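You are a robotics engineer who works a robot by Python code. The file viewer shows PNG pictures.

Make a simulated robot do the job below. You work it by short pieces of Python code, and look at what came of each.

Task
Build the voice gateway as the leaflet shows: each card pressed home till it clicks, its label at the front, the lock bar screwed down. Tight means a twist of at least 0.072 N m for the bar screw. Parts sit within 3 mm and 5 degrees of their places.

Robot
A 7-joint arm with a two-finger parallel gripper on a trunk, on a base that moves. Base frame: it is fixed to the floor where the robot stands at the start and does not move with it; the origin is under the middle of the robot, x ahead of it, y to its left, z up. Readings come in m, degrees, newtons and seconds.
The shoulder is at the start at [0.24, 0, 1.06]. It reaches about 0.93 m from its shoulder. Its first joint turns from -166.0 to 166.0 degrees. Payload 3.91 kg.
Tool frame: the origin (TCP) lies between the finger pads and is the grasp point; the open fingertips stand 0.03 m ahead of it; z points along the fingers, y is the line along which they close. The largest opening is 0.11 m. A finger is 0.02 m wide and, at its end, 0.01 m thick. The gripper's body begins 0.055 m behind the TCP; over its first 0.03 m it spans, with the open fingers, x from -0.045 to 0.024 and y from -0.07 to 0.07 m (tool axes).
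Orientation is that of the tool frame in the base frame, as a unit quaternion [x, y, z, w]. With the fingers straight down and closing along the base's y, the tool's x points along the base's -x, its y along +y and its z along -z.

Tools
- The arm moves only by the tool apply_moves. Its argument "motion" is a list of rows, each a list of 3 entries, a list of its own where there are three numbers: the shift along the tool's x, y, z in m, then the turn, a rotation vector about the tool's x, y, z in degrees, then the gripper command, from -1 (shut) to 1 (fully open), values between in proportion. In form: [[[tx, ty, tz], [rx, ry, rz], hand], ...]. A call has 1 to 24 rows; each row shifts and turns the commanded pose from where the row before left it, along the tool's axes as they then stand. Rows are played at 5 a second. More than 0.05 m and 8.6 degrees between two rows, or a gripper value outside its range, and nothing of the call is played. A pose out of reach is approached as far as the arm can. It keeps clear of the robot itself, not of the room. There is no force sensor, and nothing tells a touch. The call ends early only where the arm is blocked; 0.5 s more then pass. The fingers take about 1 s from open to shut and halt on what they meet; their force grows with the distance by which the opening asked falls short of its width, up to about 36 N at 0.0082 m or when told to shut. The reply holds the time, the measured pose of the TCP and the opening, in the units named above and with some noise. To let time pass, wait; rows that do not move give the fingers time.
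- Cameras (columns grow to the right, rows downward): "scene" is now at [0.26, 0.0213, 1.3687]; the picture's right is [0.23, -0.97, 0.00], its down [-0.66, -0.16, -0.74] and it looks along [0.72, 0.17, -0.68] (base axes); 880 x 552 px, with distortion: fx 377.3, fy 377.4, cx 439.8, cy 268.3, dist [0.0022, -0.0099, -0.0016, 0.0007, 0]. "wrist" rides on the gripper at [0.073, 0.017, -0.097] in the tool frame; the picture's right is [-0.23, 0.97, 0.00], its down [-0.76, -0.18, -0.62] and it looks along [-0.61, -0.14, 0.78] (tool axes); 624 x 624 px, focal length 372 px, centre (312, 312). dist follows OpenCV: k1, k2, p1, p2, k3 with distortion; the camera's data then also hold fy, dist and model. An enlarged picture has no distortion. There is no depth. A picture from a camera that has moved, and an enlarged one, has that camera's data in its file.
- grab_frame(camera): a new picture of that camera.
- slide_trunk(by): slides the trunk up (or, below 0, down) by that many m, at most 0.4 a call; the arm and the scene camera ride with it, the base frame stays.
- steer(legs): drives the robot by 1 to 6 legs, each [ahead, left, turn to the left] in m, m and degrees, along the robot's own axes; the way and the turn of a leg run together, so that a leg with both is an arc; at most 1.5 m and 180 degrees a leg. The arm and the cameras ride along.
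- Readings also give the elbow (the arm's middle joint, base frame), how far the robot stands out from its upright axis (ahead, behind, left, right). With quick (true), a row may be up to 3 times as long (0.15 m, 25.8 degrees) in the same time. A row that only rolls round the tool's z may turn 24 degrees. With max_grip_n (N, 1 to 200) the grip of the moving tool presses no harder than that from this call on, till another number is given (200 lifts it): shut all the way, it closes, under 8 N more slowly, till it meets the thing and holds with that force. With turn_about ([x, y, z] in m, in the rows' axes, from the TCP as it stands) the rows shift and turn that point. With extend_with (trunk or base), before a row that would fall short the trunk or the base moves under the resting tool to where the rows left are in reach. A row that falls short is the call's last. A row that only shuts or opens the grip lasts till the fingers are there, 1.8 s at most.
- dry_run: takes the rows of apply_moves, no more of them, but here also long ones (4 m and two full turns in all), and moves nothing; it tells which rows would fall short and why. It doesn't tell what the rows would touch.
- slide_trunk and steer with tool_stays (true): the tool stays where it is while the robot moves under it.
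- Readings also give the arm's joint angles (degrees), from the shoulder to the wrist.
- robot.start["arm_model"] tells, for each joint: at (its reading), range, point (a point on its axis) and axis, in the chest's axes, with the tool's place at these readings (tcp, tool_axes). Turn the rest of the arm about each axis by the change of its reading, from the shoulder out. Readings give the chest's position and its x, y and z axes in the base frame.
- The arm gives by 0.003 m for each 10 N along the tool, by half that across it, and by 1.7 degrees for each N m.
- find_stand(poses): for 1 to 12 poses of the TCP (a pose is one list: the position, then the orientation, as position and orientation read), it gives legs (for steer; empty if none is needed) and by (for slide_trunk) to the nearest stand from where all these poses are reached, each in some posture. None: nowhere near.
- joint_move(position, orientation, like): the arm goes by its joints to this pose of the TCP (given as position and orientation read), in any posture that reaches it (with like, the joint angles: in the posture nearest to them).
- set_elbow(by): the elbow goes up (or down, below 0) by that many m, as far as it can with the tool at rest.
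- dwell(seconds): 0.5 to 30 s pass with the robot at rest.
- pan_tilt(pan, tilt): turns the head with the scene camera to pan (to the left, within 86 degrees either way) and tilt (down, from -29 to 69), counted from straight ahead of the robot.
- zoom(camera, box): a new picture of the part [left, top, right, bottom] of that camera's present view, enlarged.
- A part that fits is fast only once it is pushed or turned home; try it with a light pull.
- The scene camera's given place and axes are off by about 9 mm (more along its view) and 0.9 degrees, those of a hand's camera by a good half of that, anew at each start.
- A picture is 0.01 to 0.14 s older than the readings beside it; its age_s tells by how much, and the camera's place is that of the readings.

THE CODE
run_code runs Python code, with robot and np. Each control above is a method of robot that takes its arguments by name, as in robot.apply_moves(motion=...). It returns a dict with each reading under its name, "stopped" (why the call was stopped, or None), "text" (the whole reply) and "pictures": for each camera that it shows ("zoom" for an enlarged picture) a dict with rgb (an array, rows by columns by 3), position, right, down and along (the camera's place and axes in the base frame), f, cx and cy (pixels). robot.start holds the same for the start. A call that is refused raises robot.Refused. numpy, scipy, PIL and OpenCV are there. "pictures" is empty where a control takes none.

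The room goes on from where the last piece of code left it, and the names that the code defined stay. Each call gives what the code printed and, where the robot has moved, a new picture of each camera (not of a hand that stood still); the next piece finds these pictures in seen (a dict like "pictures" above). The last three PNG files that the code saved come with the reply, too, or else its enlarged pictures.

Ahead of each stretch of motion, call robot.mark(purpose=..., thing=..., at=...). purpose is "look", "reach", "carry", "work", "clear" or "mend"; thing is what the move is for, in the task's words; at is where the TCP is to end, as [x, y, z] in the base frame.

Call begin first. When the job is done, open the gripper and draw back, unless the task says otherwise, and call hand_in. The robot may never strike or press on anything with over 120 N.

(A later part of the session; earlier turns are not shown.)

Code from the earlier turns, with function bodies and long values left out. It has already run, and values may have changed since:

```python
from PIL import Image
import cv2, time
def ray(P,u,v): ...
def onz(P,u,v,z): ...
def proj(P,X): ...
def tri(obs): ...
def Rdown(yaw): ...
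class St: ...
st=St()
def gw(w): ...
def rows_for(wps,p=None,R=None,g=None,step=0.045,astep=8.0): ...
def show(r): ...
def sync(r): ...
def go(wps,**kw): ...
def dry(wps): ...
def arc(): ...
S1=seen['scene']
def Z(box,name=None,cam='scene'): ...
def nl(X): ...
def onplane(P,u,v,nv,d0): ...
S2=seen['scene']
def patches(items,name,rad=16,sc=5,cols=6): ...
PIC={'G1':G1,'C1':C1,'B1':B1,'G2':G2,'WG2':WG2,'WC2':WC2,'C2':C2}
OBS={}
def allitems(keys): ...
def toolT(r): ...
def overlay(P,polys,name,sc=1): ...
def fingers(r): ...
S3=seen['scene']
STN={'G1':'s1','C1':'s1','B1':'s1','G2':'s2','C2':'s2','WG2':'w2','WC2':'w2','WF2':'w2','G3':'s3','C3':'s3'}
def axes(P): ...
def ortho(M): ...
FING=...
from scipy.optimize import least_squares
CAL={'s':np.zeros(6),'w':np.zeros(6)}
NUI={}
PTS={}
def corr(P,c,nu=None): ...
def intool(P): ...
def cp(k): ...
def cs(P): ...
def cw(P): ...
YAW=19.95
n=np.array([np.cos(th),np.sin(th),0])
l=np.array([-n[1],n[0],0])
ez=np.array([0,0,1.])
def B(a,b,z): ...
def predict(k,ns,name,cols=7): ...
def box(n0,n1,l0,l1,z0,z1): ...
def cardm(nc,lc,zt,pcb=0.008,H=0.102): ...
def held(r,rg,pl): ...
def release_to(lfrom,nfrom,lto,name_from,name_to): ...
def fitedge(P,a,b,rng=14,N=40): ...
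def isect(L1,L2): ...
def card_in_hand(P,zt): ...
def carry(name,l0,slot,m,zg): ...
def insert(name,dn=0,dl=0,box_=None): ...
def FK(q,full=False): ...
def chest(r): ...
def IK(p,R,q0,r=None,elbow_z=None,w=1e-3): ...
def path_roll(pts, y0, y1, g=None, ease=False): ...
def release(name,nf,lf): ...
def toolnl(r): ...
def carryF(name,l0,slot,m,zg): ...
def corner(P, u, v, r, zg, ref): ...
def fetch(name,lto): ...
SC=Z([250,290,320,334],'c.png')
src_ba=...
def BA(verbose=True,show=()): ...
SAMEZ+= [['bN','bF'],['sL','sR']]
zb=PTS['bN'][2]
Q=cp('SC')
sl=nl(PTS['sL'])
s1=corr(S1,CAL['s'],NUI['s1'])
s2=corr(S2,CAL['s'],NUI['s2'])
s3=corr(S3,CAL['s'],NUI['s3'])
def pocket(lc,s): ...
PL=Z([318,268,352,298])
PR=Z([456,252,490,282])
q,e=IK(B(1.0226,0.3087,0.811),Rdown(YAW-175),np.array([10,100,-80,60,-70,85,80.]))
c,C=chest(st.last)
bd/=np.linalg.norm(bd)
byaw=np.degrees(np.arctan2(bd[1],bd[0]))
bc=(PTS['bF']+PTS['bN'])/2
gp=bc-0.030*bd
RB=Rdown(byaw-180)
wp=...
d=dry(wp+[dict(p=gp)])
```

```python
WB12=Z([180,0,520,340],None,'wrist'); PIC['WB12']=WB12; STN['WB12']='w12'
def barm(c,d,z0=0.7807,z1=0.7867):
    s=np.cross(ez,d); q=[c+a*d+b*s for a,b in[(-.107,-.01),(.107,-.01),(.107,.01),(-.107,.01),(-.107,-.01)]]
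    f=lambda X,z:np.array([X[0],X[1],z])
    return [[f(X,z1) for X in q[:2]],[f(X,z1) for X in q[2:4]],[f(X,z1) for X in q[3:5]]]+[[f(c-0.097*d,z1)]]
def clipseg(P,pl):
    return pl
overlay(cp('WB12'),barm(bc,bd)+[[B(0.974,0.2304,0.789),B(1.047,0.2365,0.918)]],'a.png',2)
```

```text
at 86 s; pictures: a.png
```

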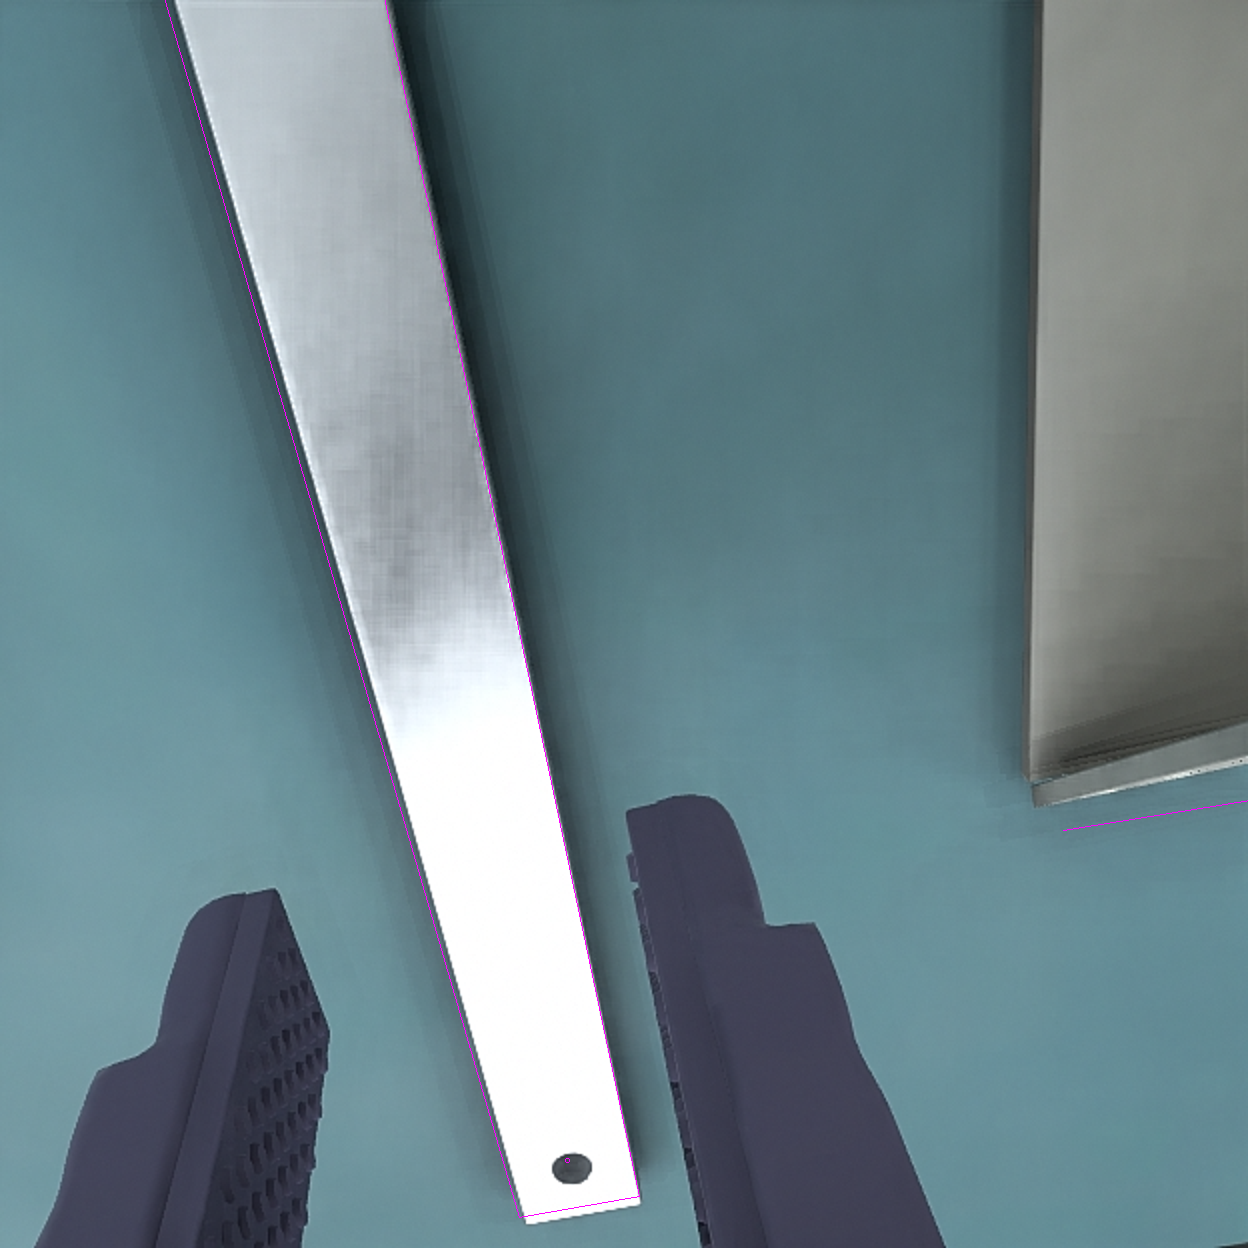

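```python
OBS['WB12']=dict(bN=(285.8,583.8))
gp2=gp-0.0003*l; gp2[2]=0.8115
r=go([dict(p=gp2+0.008*ez,step=0.012),dict(p=gp2,step=0.004),dict(g=-1)]); R13=r
WB13=Z([200,100,460,360],'a.png','wrist'); Z([190,170,290,290],'b.png')
```

```text
t 88.4 pos [0.8282, 0.6252, 0.8131] err mm [-0.6 -1.   1.6] rot err [0.   0.   0.22] w 0.0186 stop None
  joints [6.2, 92.9, -100.6, 72.9, -83.9, 80.8, 62.0] elbow [0.7752, 0.2735, 1.0729] base [0.2126, 0.0551, 21.0] chest z 1.0588
at 88 s; pictures: scene, wrist, a.png, b.png
```

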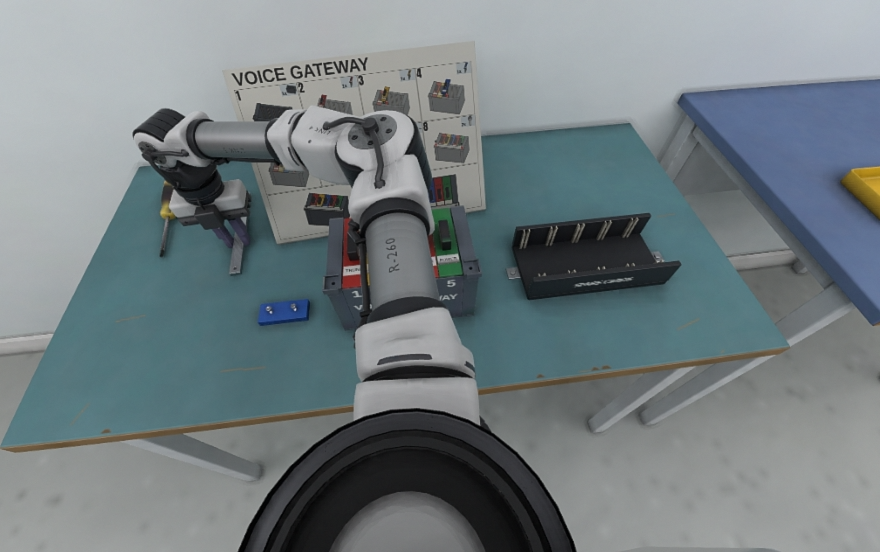

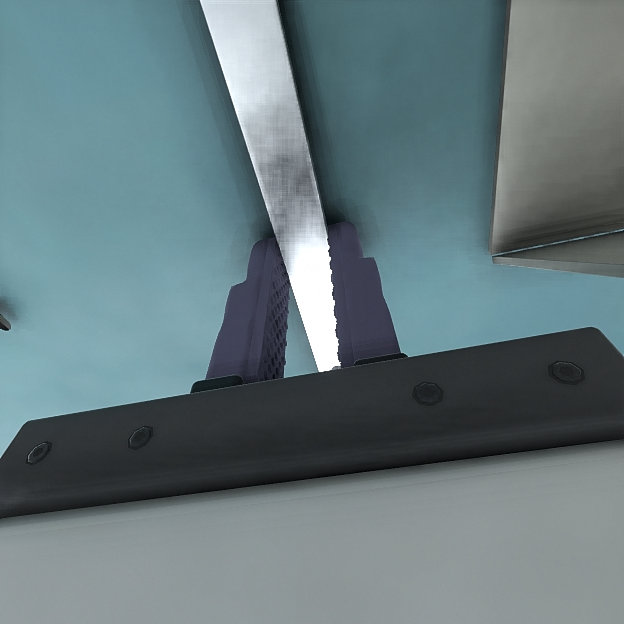

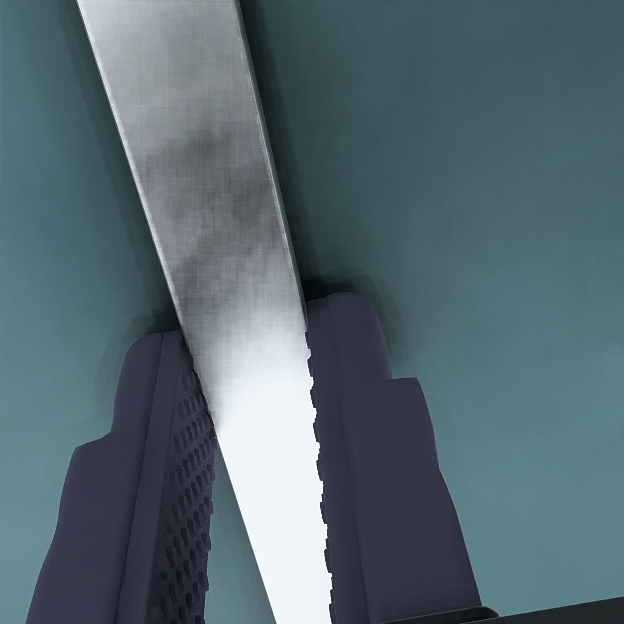

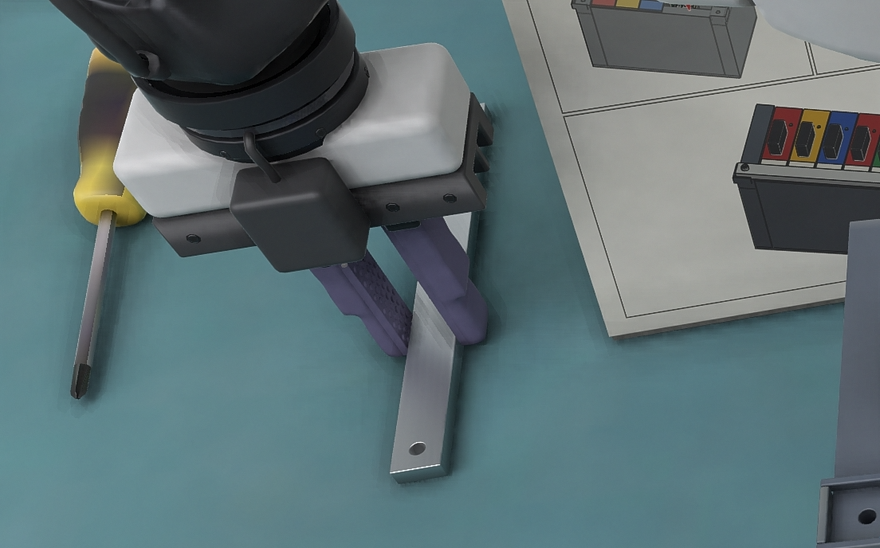

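```python
HN=0.7827; HLl=0.0878; HRl=-0.1065; tl=(HLl+HRl)/2-0.0305
robot.mark(purpose='carry',thing='lock bar',at=list(map(float,B(HN,tl,0.938))))
wp=[dict(p=gp2+0.012*ez,step=0.012),dict(p=gp2+0.045*ez-0.012*n)]
wp+=path_roll([gp2+0.045*ez-0.012*n,B(0.92,0.295,0.93),B(0.85,0.25,0.98),B(0.80,0.13,0.99),B(HN-0.002,tl+0.03,0.98)],byaw-180,YAW-90)
wp+=[dict(p=B(HN,tl+0.004,0.966)),dict(p=B(HN,tl,0.9465),step=0.01)]
d=dry(wp)
if 'every row' in d['text']:
    r=go(wp); R14=r; print(toolnl(r))
    PL=Z([314,258,364,302]); PR=Z([440,244,490,288]); Image.fromarray(np.hstack([PL['rgb'][:,130:750],PR['rgb'][:,130:750]])).save('a.png')
```

```text
every row is in reach
t 92.2 pos [0.7486, 0.2278, 0.9483] err mm [-0.7 -1.8  1.8] rot err [-0.07 -0.09  0.09] w 0.0186 stop None
  joints [74.9, 95.2, -74.5, 135.9, -75.3, 96.9, -26.4] elbow [0.6755, -0.1214, 1.1033] base [0.2126, 0.0551, 21.0] chest z 1.0598
(array([ 0.7814, -0.0413,  0.9483]), array([-0.09, -0.07,  0.09]))
at 92 s; pictures: scene, wrist, a.png
```

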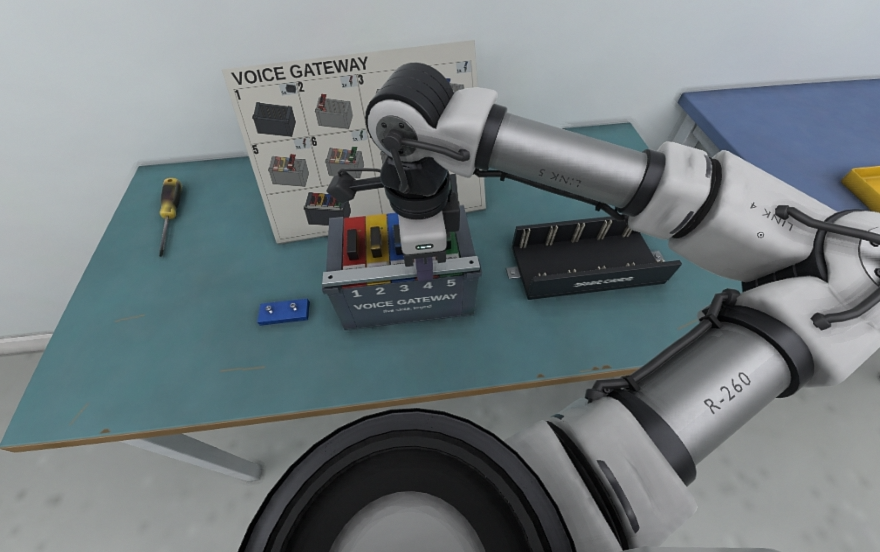

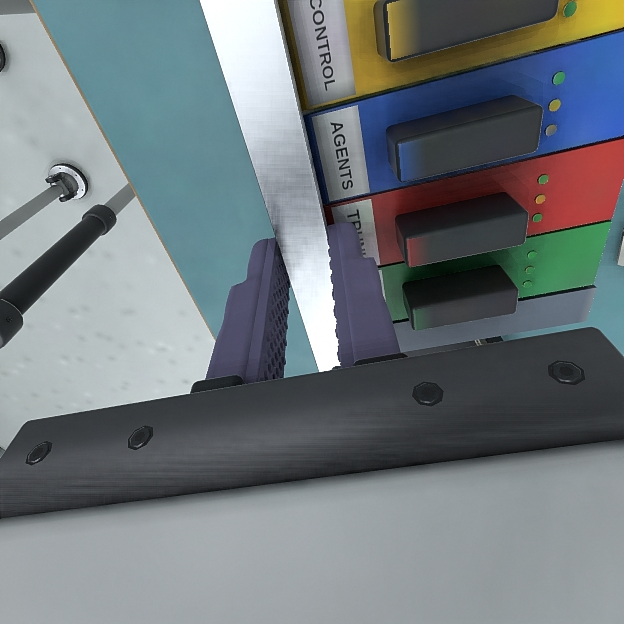

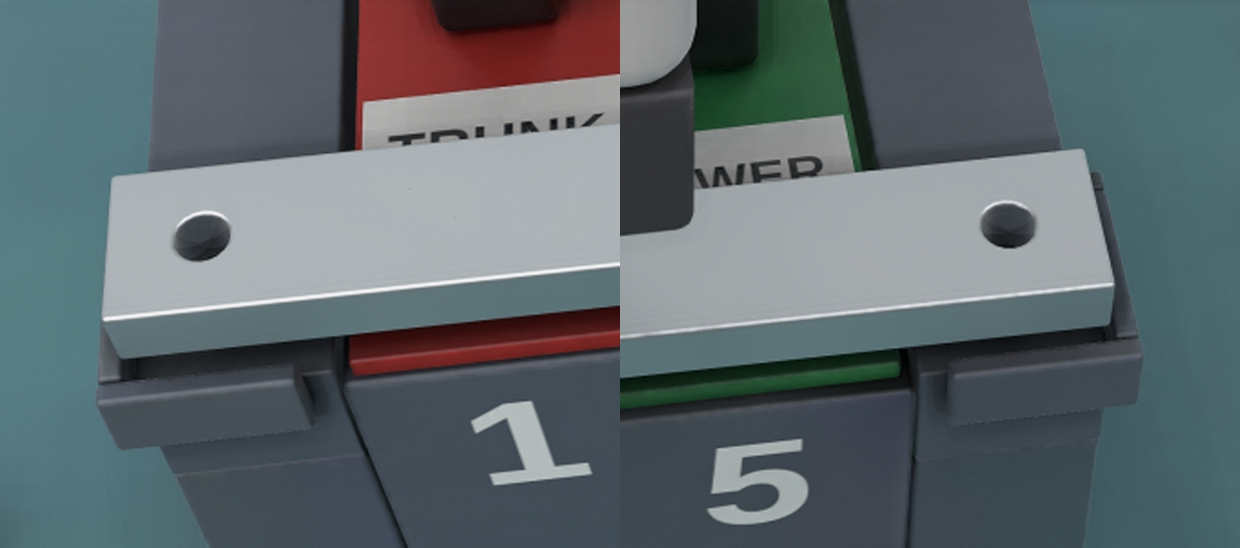

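```python
def shift_from(Pref,Pnew,Xs,rad=40):
    # image shift of fixed features between a reference picture (calibrated) and a new one, by warping on their height plane
    out=[]
    for X in Xs:
        uv=proj(Pnew,X); g=np.mgrid[-rad:rad+1,-rad:rad+1]; 
        cs_=[(uv[0]+a,uv[1]+b) for a,b in[(-rad,-rad),(rad,-rad),(rad,rad),(-rad,rad)]]
        src=np.array([proj(Pref,onz(Pnew,*c,X[2])) for c in cs_],np.float32); H=cv2.getPerspectiveTransform(np.array([(0,0),(2*rad,0),(2*rad,2*rad),(0,2*rad)],np.float32),src)
        T=cv2.warpPerspective(Pref['rgb'],H,(2*rad+1,2*rad+1),flags=cv2.INTER_CUBIC|cv2.WARP_INVERSE_MAP)
        m=20; S=cv2.getRectSubPix(Pnew['rgb'],(2*(rad+m)+1,)*2,tuple(map(float,uv)))
        Rm=cv2.matchTemplate(S,T,cv2.TM_CCOEFF_NORMED); _,mx,_,loc=cv2.minMaxLoc(Rm); out.append((np.array(loc)-m,round(mx,2)))
    return out
print(shift_from(cp('G3'),cs(PL),[B(0.772,0.06,0.885)]),shift_from(cp('G3'),cs(PR),[B(0.772,-0.077,0.885)]))
for z in (0.9205,0.9217,0.923):
    a=onz(cs(PL),332,236,z); b=onz(cs(PR),518,225,z); print(z,nl(a),nl(b),np.linalg.norm(a-b))
WB14=Z([150,0,450,300],None,'wrist')
overlay(cw(WB14),[[B(0.7727,-0.06,0.9217),B(0.7727,0.05,0.9217)],[B(0.7927,-0.06,0.9217),B(0.7927,0.05,0.9217)],[B(0.7746+0.0195,-0.06,0.9075),B(0.7746+0.0195,0.05,0.9075)],[B(0.7746+0.0335,-0.06,0.9075),B(0.7746+0.0335,0.05,0.9075)]],'a.png',2)
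print('label edges',nl(onz(cp('WC4'),260,204,0.907))[0]-nl(PTS['c2FL'])[0],nl(onz(cp('WC4'),278,268,0.907))[0]-nl(PTS['c2FL'])[0])
```

```text
[(array([1, 2]), 0.99)] [(array([1, 2]), 0.99)]
0.9205 [0.7836 0.0882 0.9205] [ 0.7825 -0.1069  0.9205] 0.1951661864506072
0.9217 [0.7827 0.0879 0.9217] [ 0.7816 -0.1067  0.9217] 0.19461291783377058
0.923 [0.7818 0.0875 0.923 ] [ 0.7807 -0.1065  0.923 ] 0.19401354349886413
label edges 0.020001179881956266 0.035704777692503575
at 92 s; pictures: a.png
```

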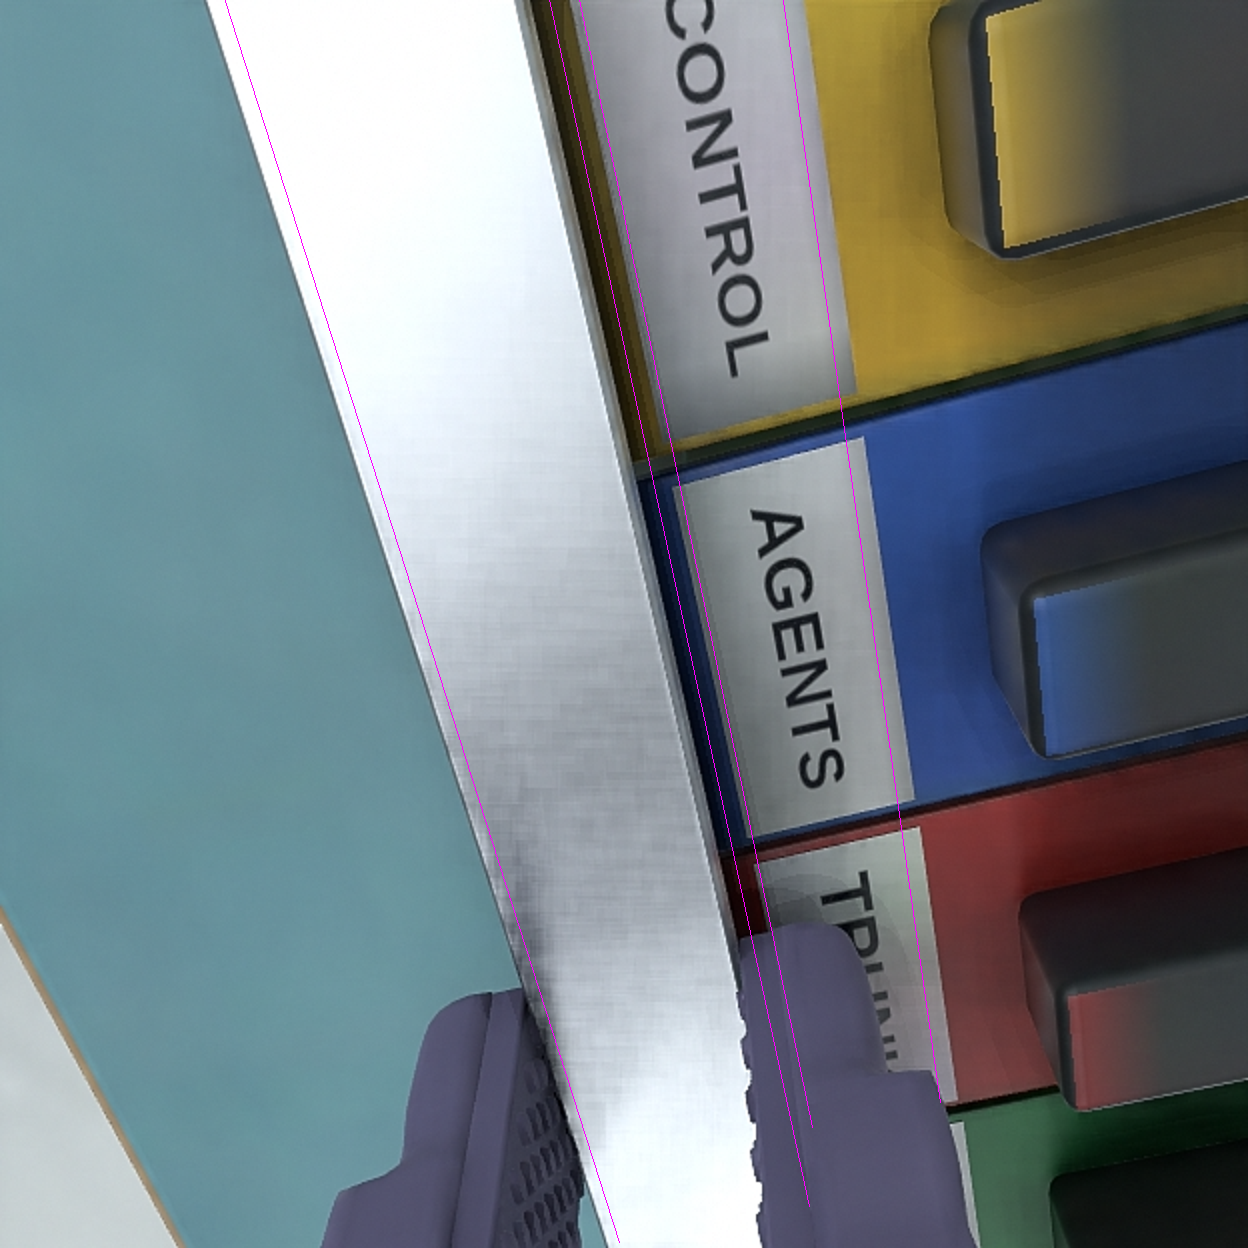

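```python
r=go([dict(p=B(HN+0.0006,tl,0.9435),R=Rdown(YAW-90+0.2)),dict(p=B(HN+0.0006,tl,0.9370),step=0.002)]); print(toolnl(r))
PL=Z([314,258,364,302]); PR=Z([440,244,490,288]); Image.fromarray(np.hstack([PL['rgb'][:,130:750],PR['rgb'][:,130:750]])).save('a.png')
```

```text
t 93.4 pos [0.7494, 0.2296, 0.9408] err mm [-0.5 -0.2  3.8] rot err [-0.16 -0.03 -0.11] w 0.0186 stop None
  joints [74.8, 94.8, -75.7, 135.9, -76.4, 96.5, -26.4] elbow [0.6781, -0.1201, 1.098] base [0.2125, 0.0551, 21.0] chest z 1.0599
(array([ 0.7828, -0.0399,  0.9408]), array([-0.16,  0.03, -0.11]))
at 93 s; pictures: scene, wrist, a.png
```

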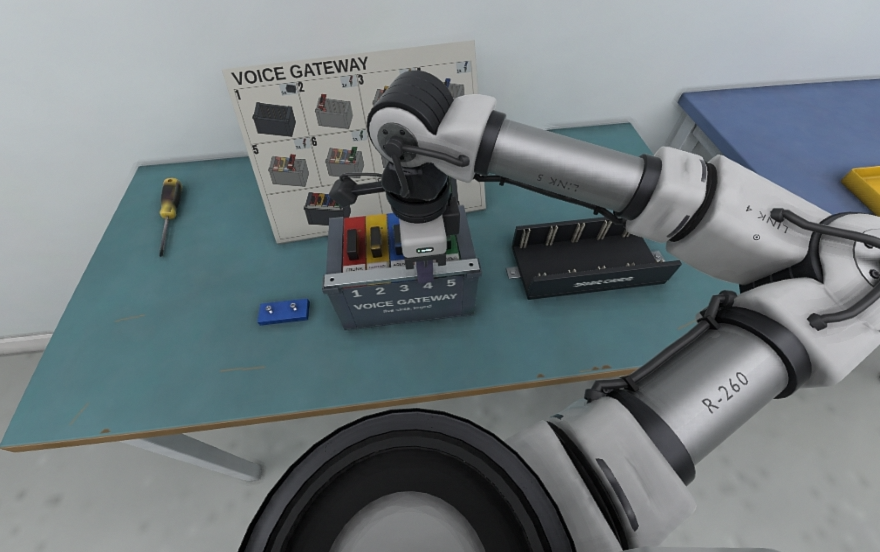

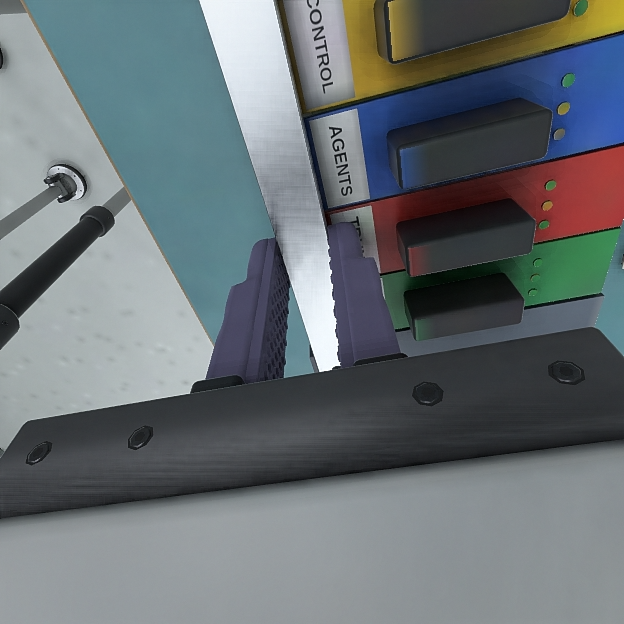

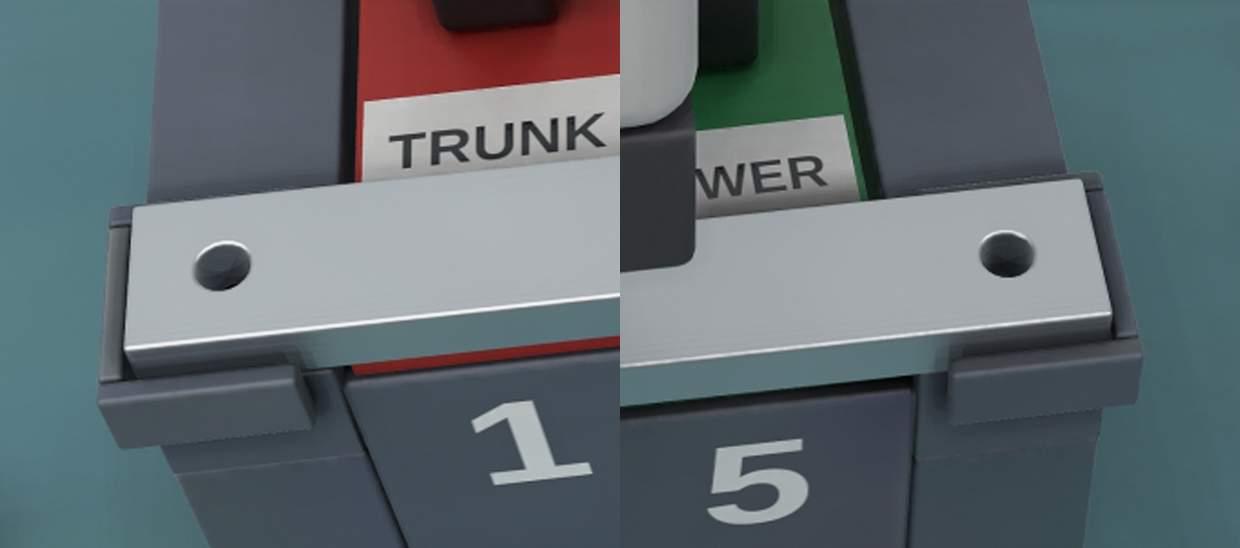

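```python
print(shift_from(cp('G3'),cs(PL),[B(0.772,0.06,0.885)]),shift_from(cp('G3'),cs(PR),[B(0.772,-0.077,0.885)]))
for z in (0.9123,0.9133,0.9143,0.9153):
    a=onz(cs(PL),352.5-1,265.5-2,z); b=onz(cs(PR),517-1,254-2,z); print(z,nl(a),nl(b),np.linalg.norm(a-b))
def rim(lc,s):
    return [[B(HN-0.011,lc-s*0.008,0.9103),B(HN-0.011,lc+s*0.011,0.9103),B(HN+0.011,lc+s*0.011,0.9103),B(HN+0.011,lc-s*0.008,0.9103)]]
bm=box(HN-0.01,HN+0.01,HRl-0.01,HLl+0.01,0.9073,0.9133)
def sh(P,du,dv): Q=dict(P); Q['cx']+=du; Q['cy']+=dv; return Q
overlay(sh(cs(PL),1,2),bm+rim(HLl,1),'a.png',2); overlay(sh(cs(PR),1,2),bm+rim(HRl,-1),'b.png',2)
a=Image.open('a.png').crop((400,300,1200,960)); b=Image.open('b.png').crop((600,280,1400,940)); Image.fromarray(np.hstack([np.array(a),np.array(b)])).save('a.png')
import os; os.remove('b.png')
```

```text
[(array([0, 2]), 0.99)] [(array([1, 2]), 0.99)]
0.9123 [0.7855 0.0883 0.9123] [ 0.7847 -0.1075  0.9123] 0.19580768613145547
0.9133 [0.7847 0.088  0.9133] [ 0.784  -0.1073  0.9133] 0.19535401072514533
0.9143 [0.784  0.0878 0.9143] [ 0.7833 -0.1071  0.9143] 0.19490033531883527
0.9153 [0.7833 0.0875 0.9153] [ 0.7826 -0.107   0.9153] 0.1944466599125251
at 93 s; pictures: a.png
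```

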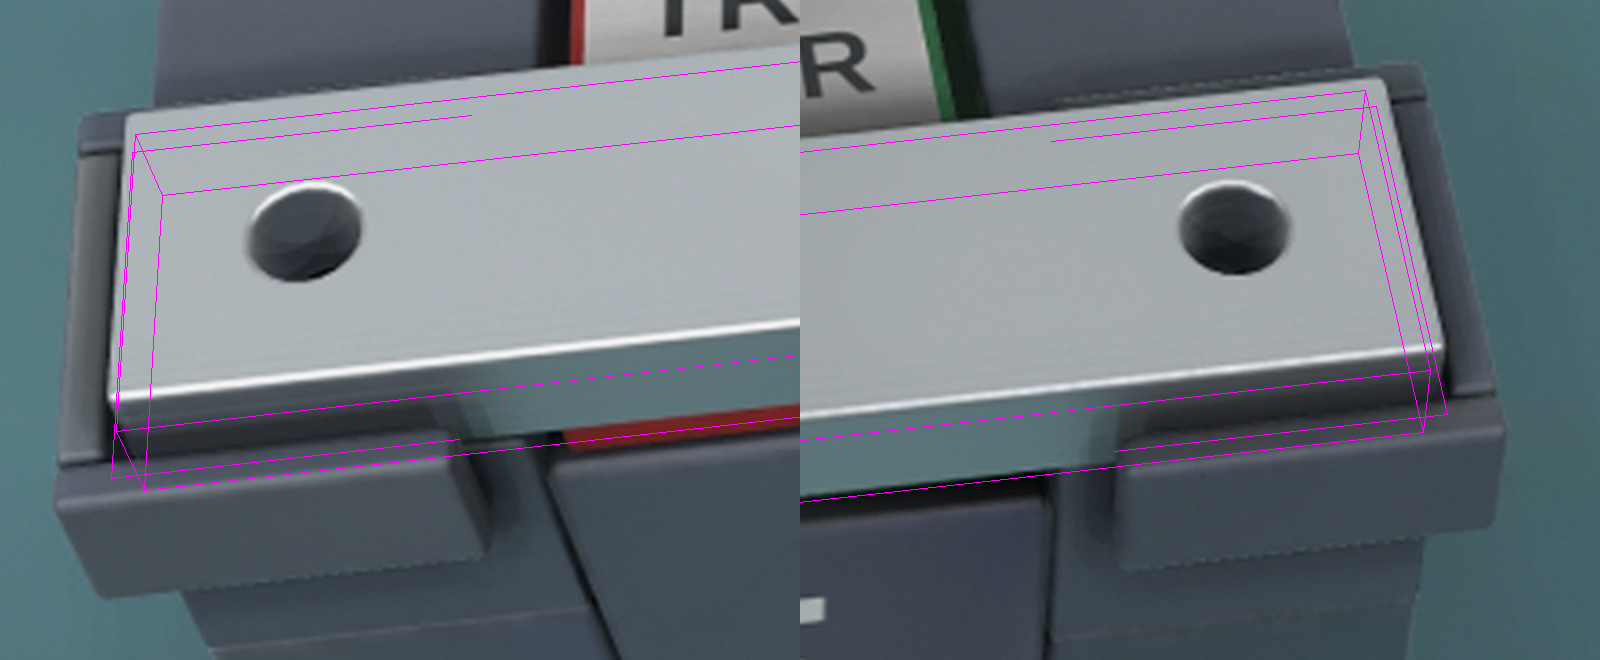

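```python
print('bar hole dia',np.linalg.norm(onz(cs(PL),323,268,0.9153)-onz(cs(PL),381,262,0.9153)),'post hole',np.linalg.norm(onz(cp('WH8'),259,255,0.9073)-onz(cp('WH8'),331,238,0.9073)))
r=go([dict(p=B(HN+0.0002,tl+0.0004,0.9390),R=Rdown(YAW-90+0.42))]); print(toolnl(r))
PL=Z([314,258,364,302]); PR=Z([440,244,490,288]); Image.fromarray(np.hstack([PL['rgb'][:,130:750],PR['rgb'][:,130:750]])).save('a.png')
def holec(P,u,v,rad=45):
    g=cv2.cvtColor(P['rgb'],cv2.COLOR_RGB2GRAY).astype(float); u,v=int(u),int(v); S=g[v-rad:v+rad+1,u-rad:u+rad+1]; bg=np.median(S); M=(np.abs(S-bg)>28).astype(np.uint8)
    M=cv2.morphologyEx(M,cv2.MORPH_CLOSE,np.ones((5,5),np.uint8)); c=max(cv2.findContours(M,cv2.RETR_EXTERNAL,cv2.CHAIN_APPROX_NONE)[0],key=cv2.contourArea); e=cv2.fitEllipse(cv2.convexHull(c)); return np.array(e[0])+[u-rad,v-rad]
def barholes():
    s1_=shift_from(cp('G3'),cs(PL),[B(0.772,0.06,0.885)])[0][0]; s2_=shift_from(cp('G3'),cs(PR),[B(0.772,-0.077,0.885)])[0][0]
    a=onz(cs(PL),*(holec(PL,352,266)-s1_),0.9153); b=onz(cs(PR),*(holec(PR,517,254)-s2_),0.9153); print('offsets mm',(nl(a)-nl(PTS['hL']))[:2]*1000,(nl(b)-nl(PTS['hR']))[:2]*1000)
barholes()
```

```text
bar hole dia 0.006365932422687723 post hole 0.005533534589479105
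t 94.0 pos [0.7491, 0.231, 0.942] err mm [-0.3  1.   3. ] rot err [-0.23 -0.12 -0.33] w 0.0186 stop None
  joints [74.6, 94.9, -75.6, 135.9, -76.3, 96.5, -26.2] elbow [0.6788, -0.1212, 1.0995] base [0.2126, 0.0551, 21.0] chest z 1.0598
(array([ 0.783 , -0.0385,  0.942 ]), array([-0.25, -0.04, -0.33]))
offsets mm [1.0554 0.7107] [0.5279 0.3746]
at 94 s; pictures: scene, wrist, a.png
```

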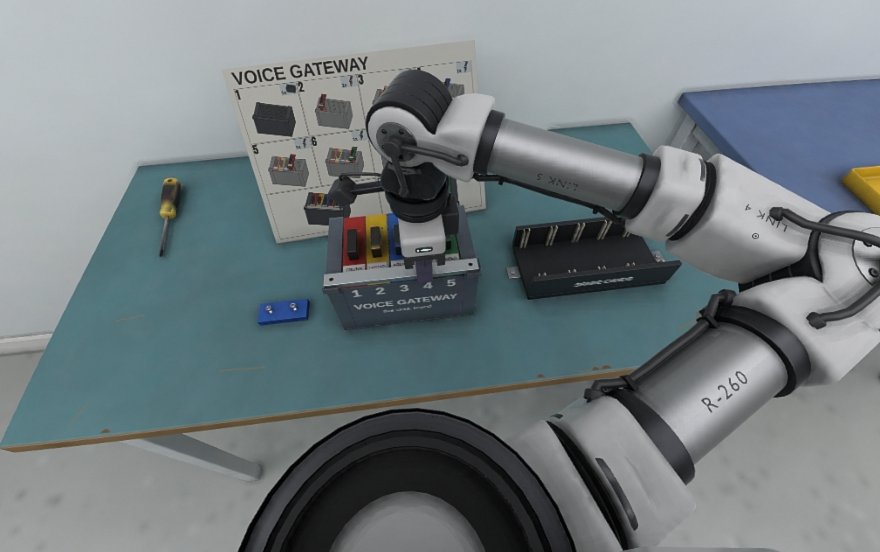

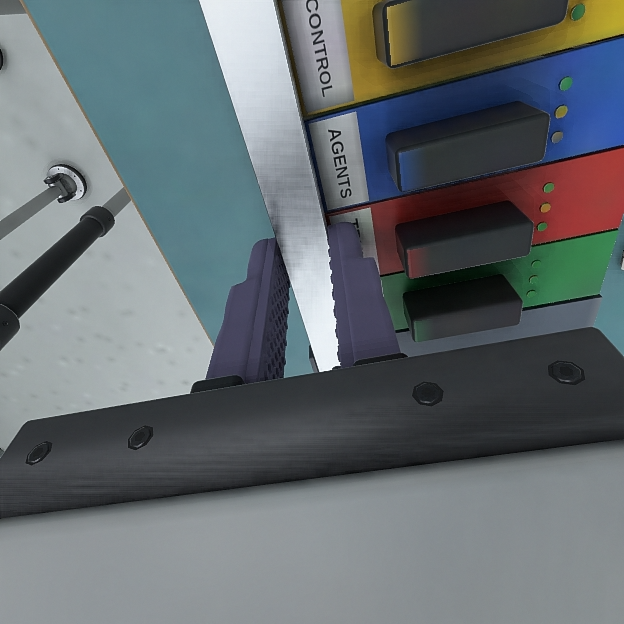

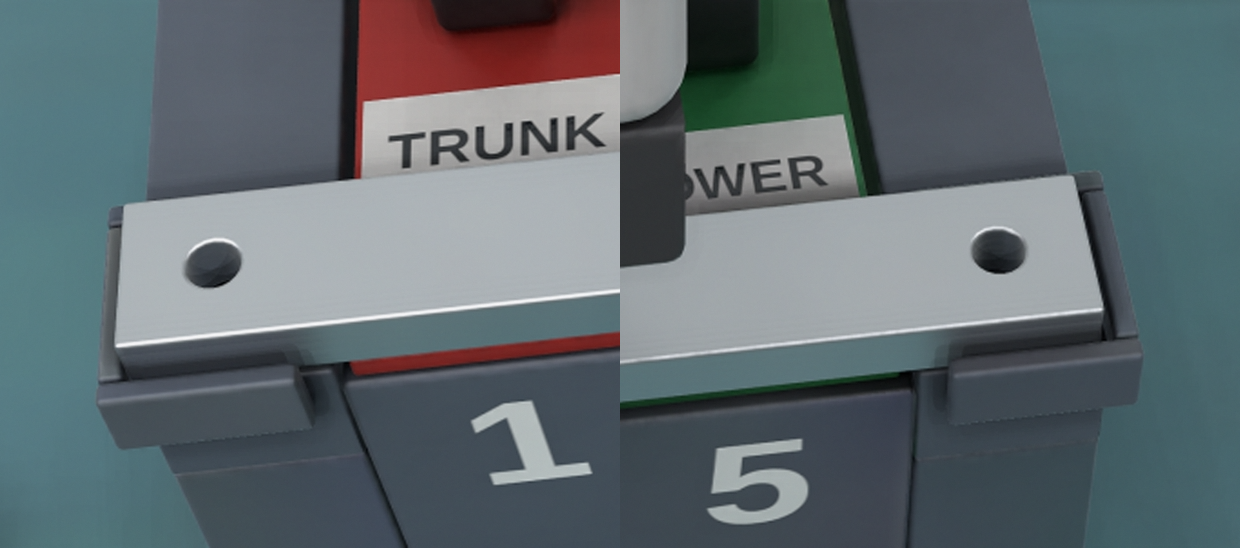

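```python
r=go([dict(p=B(HN,tl,0.9372))])
robot.mark(purpose='clear',thing='lock bar',at=list(map(float,B(HN,tl,0.965))))
r=go([dict(g=gw(0.027),gnow=True),dict(n=3),dict(p=B(HN,tl,0.958),step=0.012)])
sR=nl(PTS['sR']); sLp=nl(PTS['sL']); RS=Rdown(YAW-90); ZH=0.8033; ZP=ZH-0.0036+0.03
robot.mark(purpose='reach',thing='first bar screw',at=list(map(float,B(sR[0],sR[1],ZP))))
r=go([dict(p=B(HN,tl+0.02,0.975),R=RS,g=gw(0.022),gnow=True),dict(p=B(0.795,0.13,0.972)),dict(p=B(0.812,0.170,0.945)),dict(p=B(sR[0],sR[1],0.90)),dict(p=B(sR[0],sR[1],0.86),step=0.025),dict(p=B(sR[0],sR[1],0.843),step=0.01)]); R15=r
WS15=Z([230,130,400,300],'a.png','wrist'); Z([255,270,325,334],'b.png')
```

```text
t 94.5 pos [0.749, 0.2291, 0.9409] err mm [-0.3 -0.5  3.7] rot err [-0.04 -0.25 -0.33] w 0.0186 stop None
  joints [74.9, 94.7, -75.7, 136.1, -76.5, 96.4, -26.4] elbow [0.6755, -0.1209, 1.0955] base [0.2126, 0.0551, 21.0] chest z 1.06
t 96.7 pos [0.7486, 0.2297, 0.9601] err mm [-0.7  0.1  2.1] rot err [ 0.09 -0.07  0.25] w 0.027 stop None
  joints [74.5, 96.1, -72.8, 135.1, -73.5, 97.6, -26.7] elbow [0.6758, -0.1196, 1.1076] base [0.2126, 0.0551, 21.0] chest z 1.0598
t 99.8 pos [0.708, 0.45, 0.8449] err mm [-1.7  0.1  1.9] rot err [-0.07 -0.09  0.09] w 0.0216 stop None
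  joints [33.9, 96.6, -95.4, 122.5, -87.4, 82.0, -0.7] elbow [0.7902, 0.1041, 1.099] base [0.2126, 0.0551, 21.0] chest z 1.0604
at 100 s; pictures: scene, wrist, a.png, b.png
```

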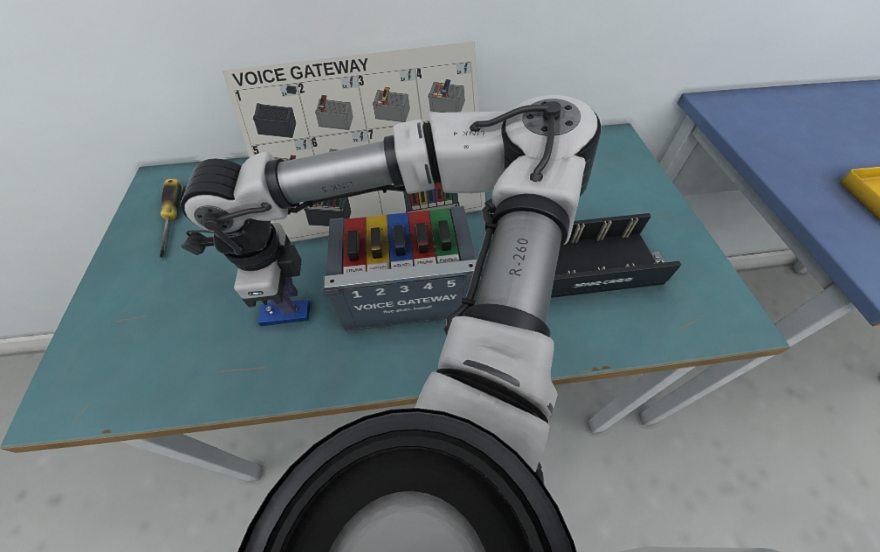

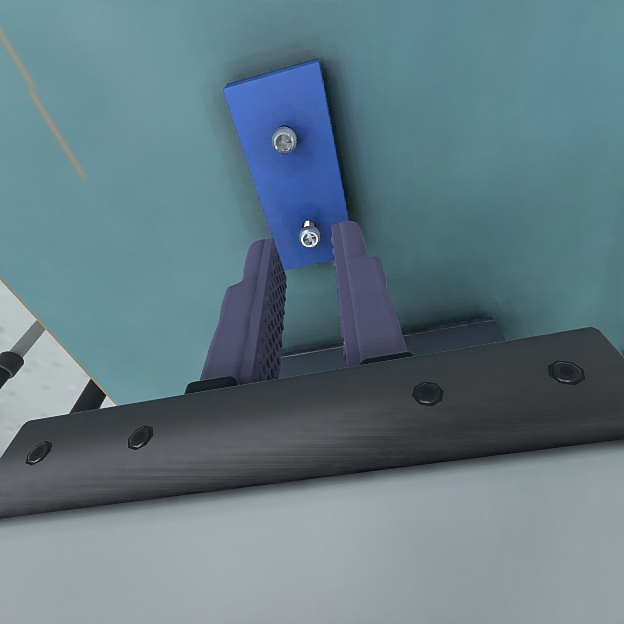

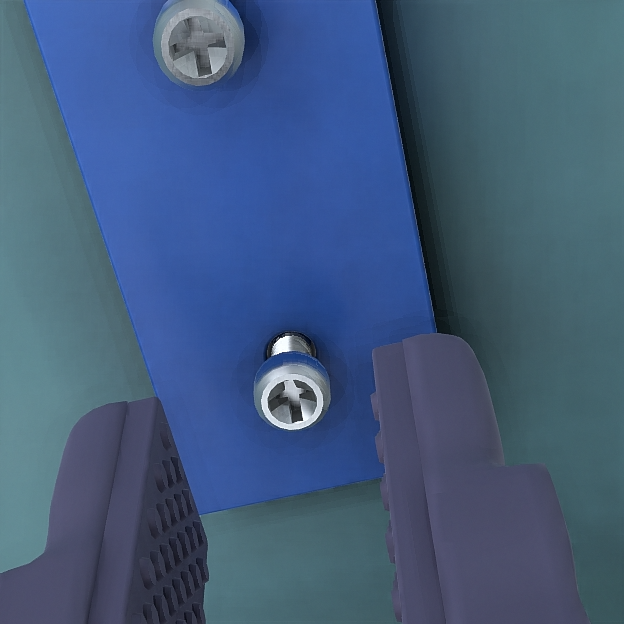

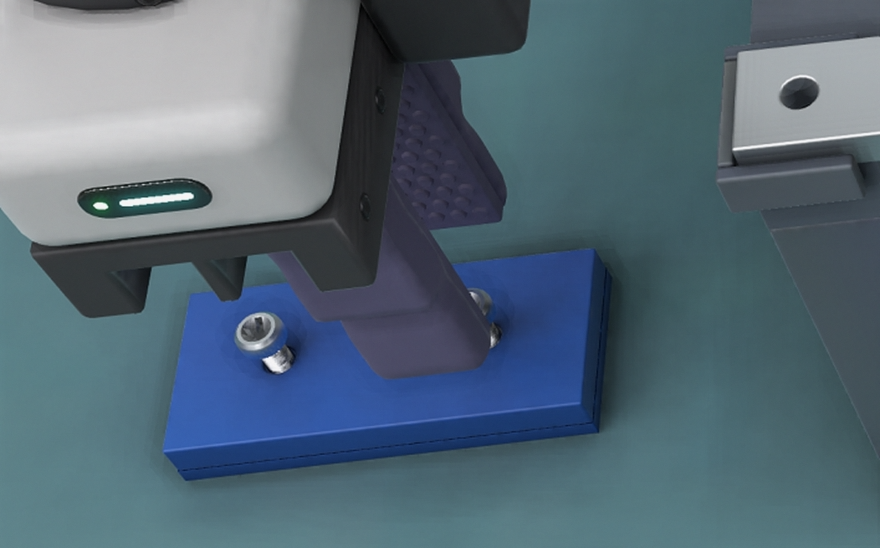

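```python
PIC['WS15']=WS15; STN['WS15']='w15'; OBS['WS15']=dict(sR=(292,404),sL=(198.5,47.5))
patches(allitems(['WS15']),'a.png',rad=50,sc=4)
BA(show=['sL','sR','bN'])
Q=cw(intool(WS15))
for z in (0.039,0.040,0.041,0.042):
    a=onz(Q,292,404,z);b=onz(Q,198.5,47.5,z); print(z,a*1000,np.linalg.norm(a-b)*1000)
print(np.linalg.norm(PTS['sL']-PTS['sR']), nl(NUI['w15'][:3])*1000)
```

```text
rms 0.354338766965417 big []
s [ 5.9 -0.4  7.9] [-0.1  -0.29  0.83] sd [1.  1.1 1.1] [0.1  0.09 0.08]
w [ 0.5  2.5 -3.8] [-0.36  0.38  0.5 ] sd [0.3 0.4 0.8] [0.12 0.09 0.08]
finger [-0.0096  0.7853  0.0506]
sL [0.8207 0.2208 0.8033] [0.6 0.6 0.9]
sR [0.8206 0.1807 0.8035] [0.5 0.5 0.9]
bN [0.9256 0.3001 0.7873] [0.7 0.7 1.1]
0.039 [ 1.2179  1.0082 39.    ] 39.2619106051062
0.04 [ 0.702   0.8873 40.    ] 39.54186107408847
0.041 [ 0.1861  0.7664 41.    ] 39.821811543070744
0.042 [-0.3299  0.6455 42.    ] 40.101762012053
0.04014014807909547 [-0.3462 -0.3355  0.2827]
at 100 s; pictures: a.png
```

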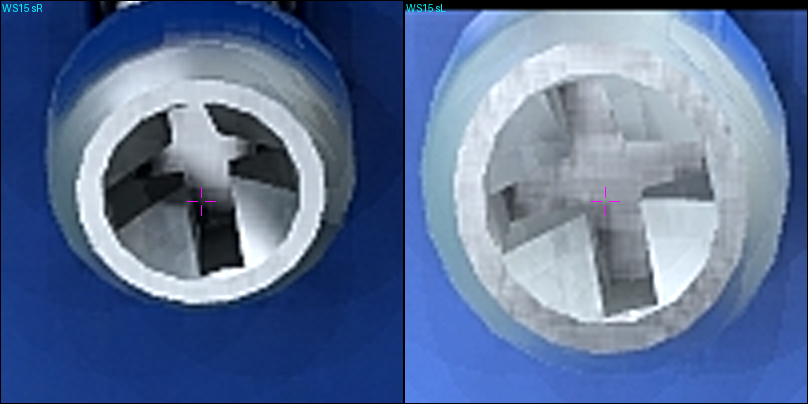

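```python
OBS['WS15']=dict(sR=(292.1,401.4),sL=(197.1,46.4))
p=st.p+0.00065*n-0.0168*ez
r=go([dict(p=p,step=0.005),dict(g=-1)],max_grip_n=20); R16=r
WS16=Z([250,170,370,290],'a.png','wrist'); Z([255,280,325,334],'b.png')
```

```text
t 102.1 pos [0.711, 0.4493, 0.8281] err mm [ 0.7 -0.8  1.9] rot err [-0.07 -0.09  0.09] w 0.008 stop None
  joints [33.6, 95.5, -97.5, 122.1, -89.5, 80.8, -0.7] elbow [0.7944, 0.1001, 1.0877] base [0.2126, 0.0551, 21.0] chest z 1.0604
at 102 s; pictures: scene, wrist, a.png, b.png
```

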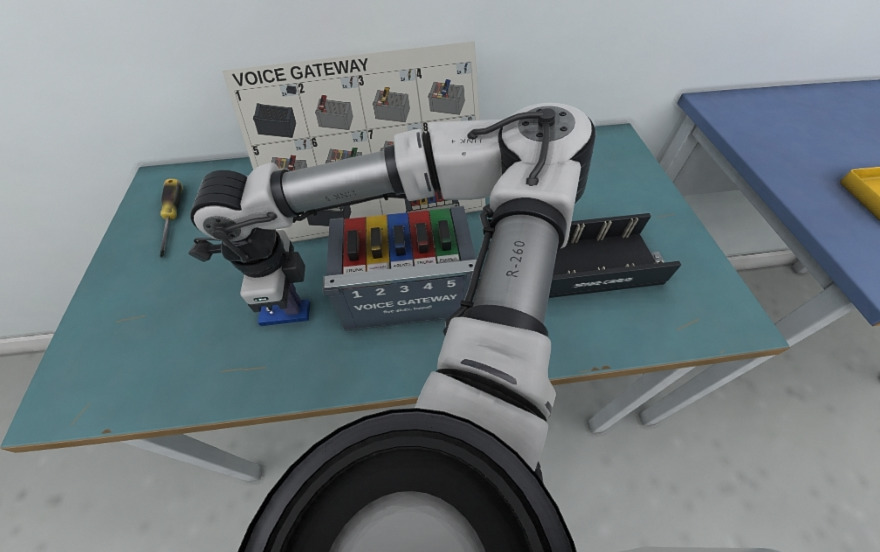

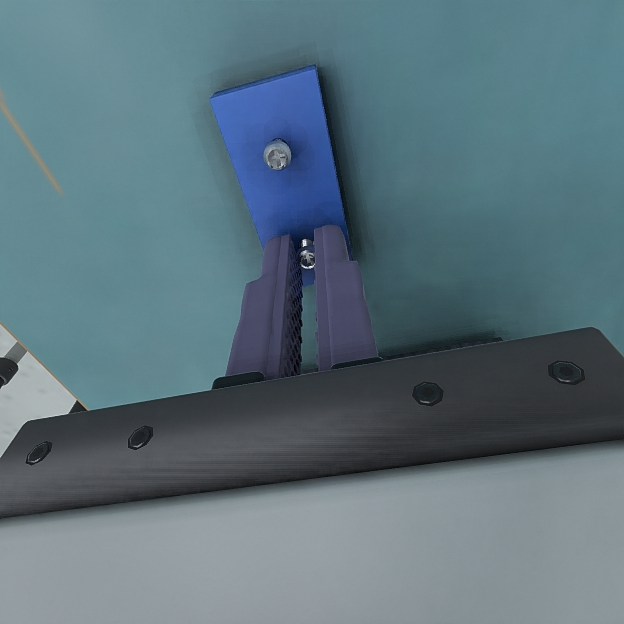

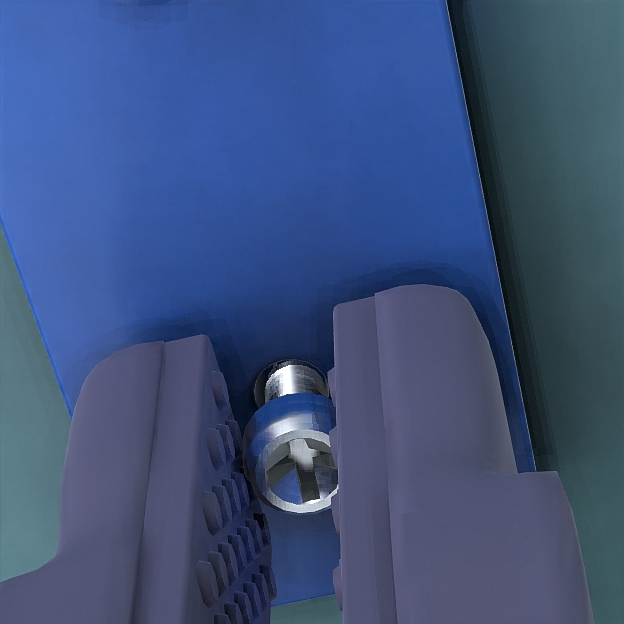

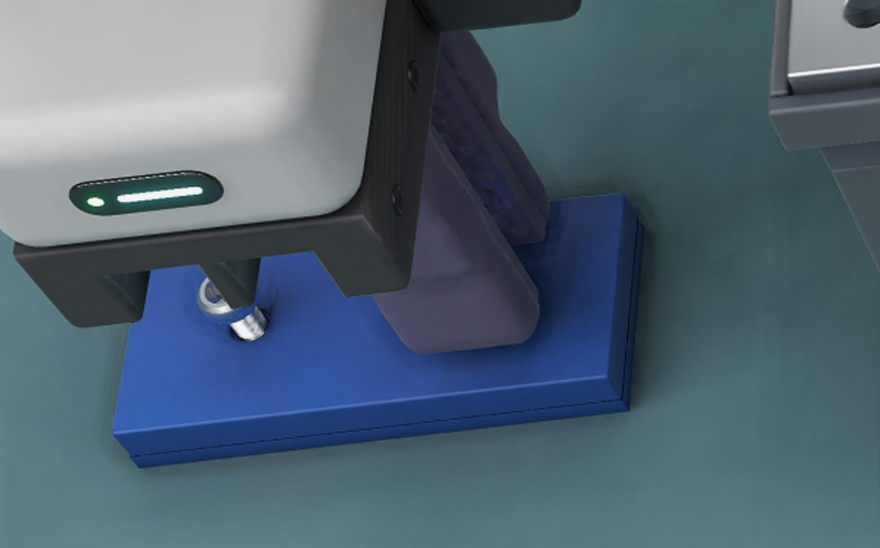

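```python
print(onz(cw(intool(WS16)),303,472,0.0248)*1000)
q,e=IK(B(HN,HLl,0.955),RS,np.array(r['joint angles']),elbow_z=1.13,w=1e-4); print(q,e)
Y0=YAW-90+(q[6]+160); print('yaw',Y0-YAW)
p0=st.p.copy()
wp=[dict(p=p0+0.016*ez,step=0.008)]+path_roll([p0+0.016*ez,p0+0.07*ez,B(0.81,0.165,0.955),B(0.795,0.13,0.982),B(HN,HLl+0.008,0.982),B(HN,HLl,0.974)],YAW-90,Y0)+[dict(p=B(HN,HLl,0.9645),step=0.005)]
d=dry(wp)
if 'every row' in d['text']:
    robot.mark(purpose='carry',thing='first bar screw',at=list(map(float,B(HN,HLl,0.952))))
    r=go(wp); R17=r; print(toolnl(r))
    WS17=Z([245,160,365,280],'a.png','wrist'); PL=Z([305,248,365,302],'b.png')
```

```text
[-0.0891  0.13   24.8   ]
[ 52.4434  99.8053 -76.2432 132.9202 -73.4632  93.1834  -6.6362] 6.248608658276922e-07
yaw 63.36384738563024
every row is in reach
t 107.1 pos [0.7045, 0.3504, 0.9667] err mm [-1.3  0.8  2.2] rot err [-0.18 -0.31 -0.12] w 0.008 stop None
  joints [51.1, 96.0, -72.7, 132.7, -73.9, 98.6, -158.3] elbow [0.7621, -0.0012, 1.109] base [0.2126, 0.0551, 21.0] chest z 1.0602
(array([0.7818, 0.089 , 0.9667]), array([-0.28, -0.23, -0.12]))
at 107 s; pictures: scene, wrist, a.png, b.png
```

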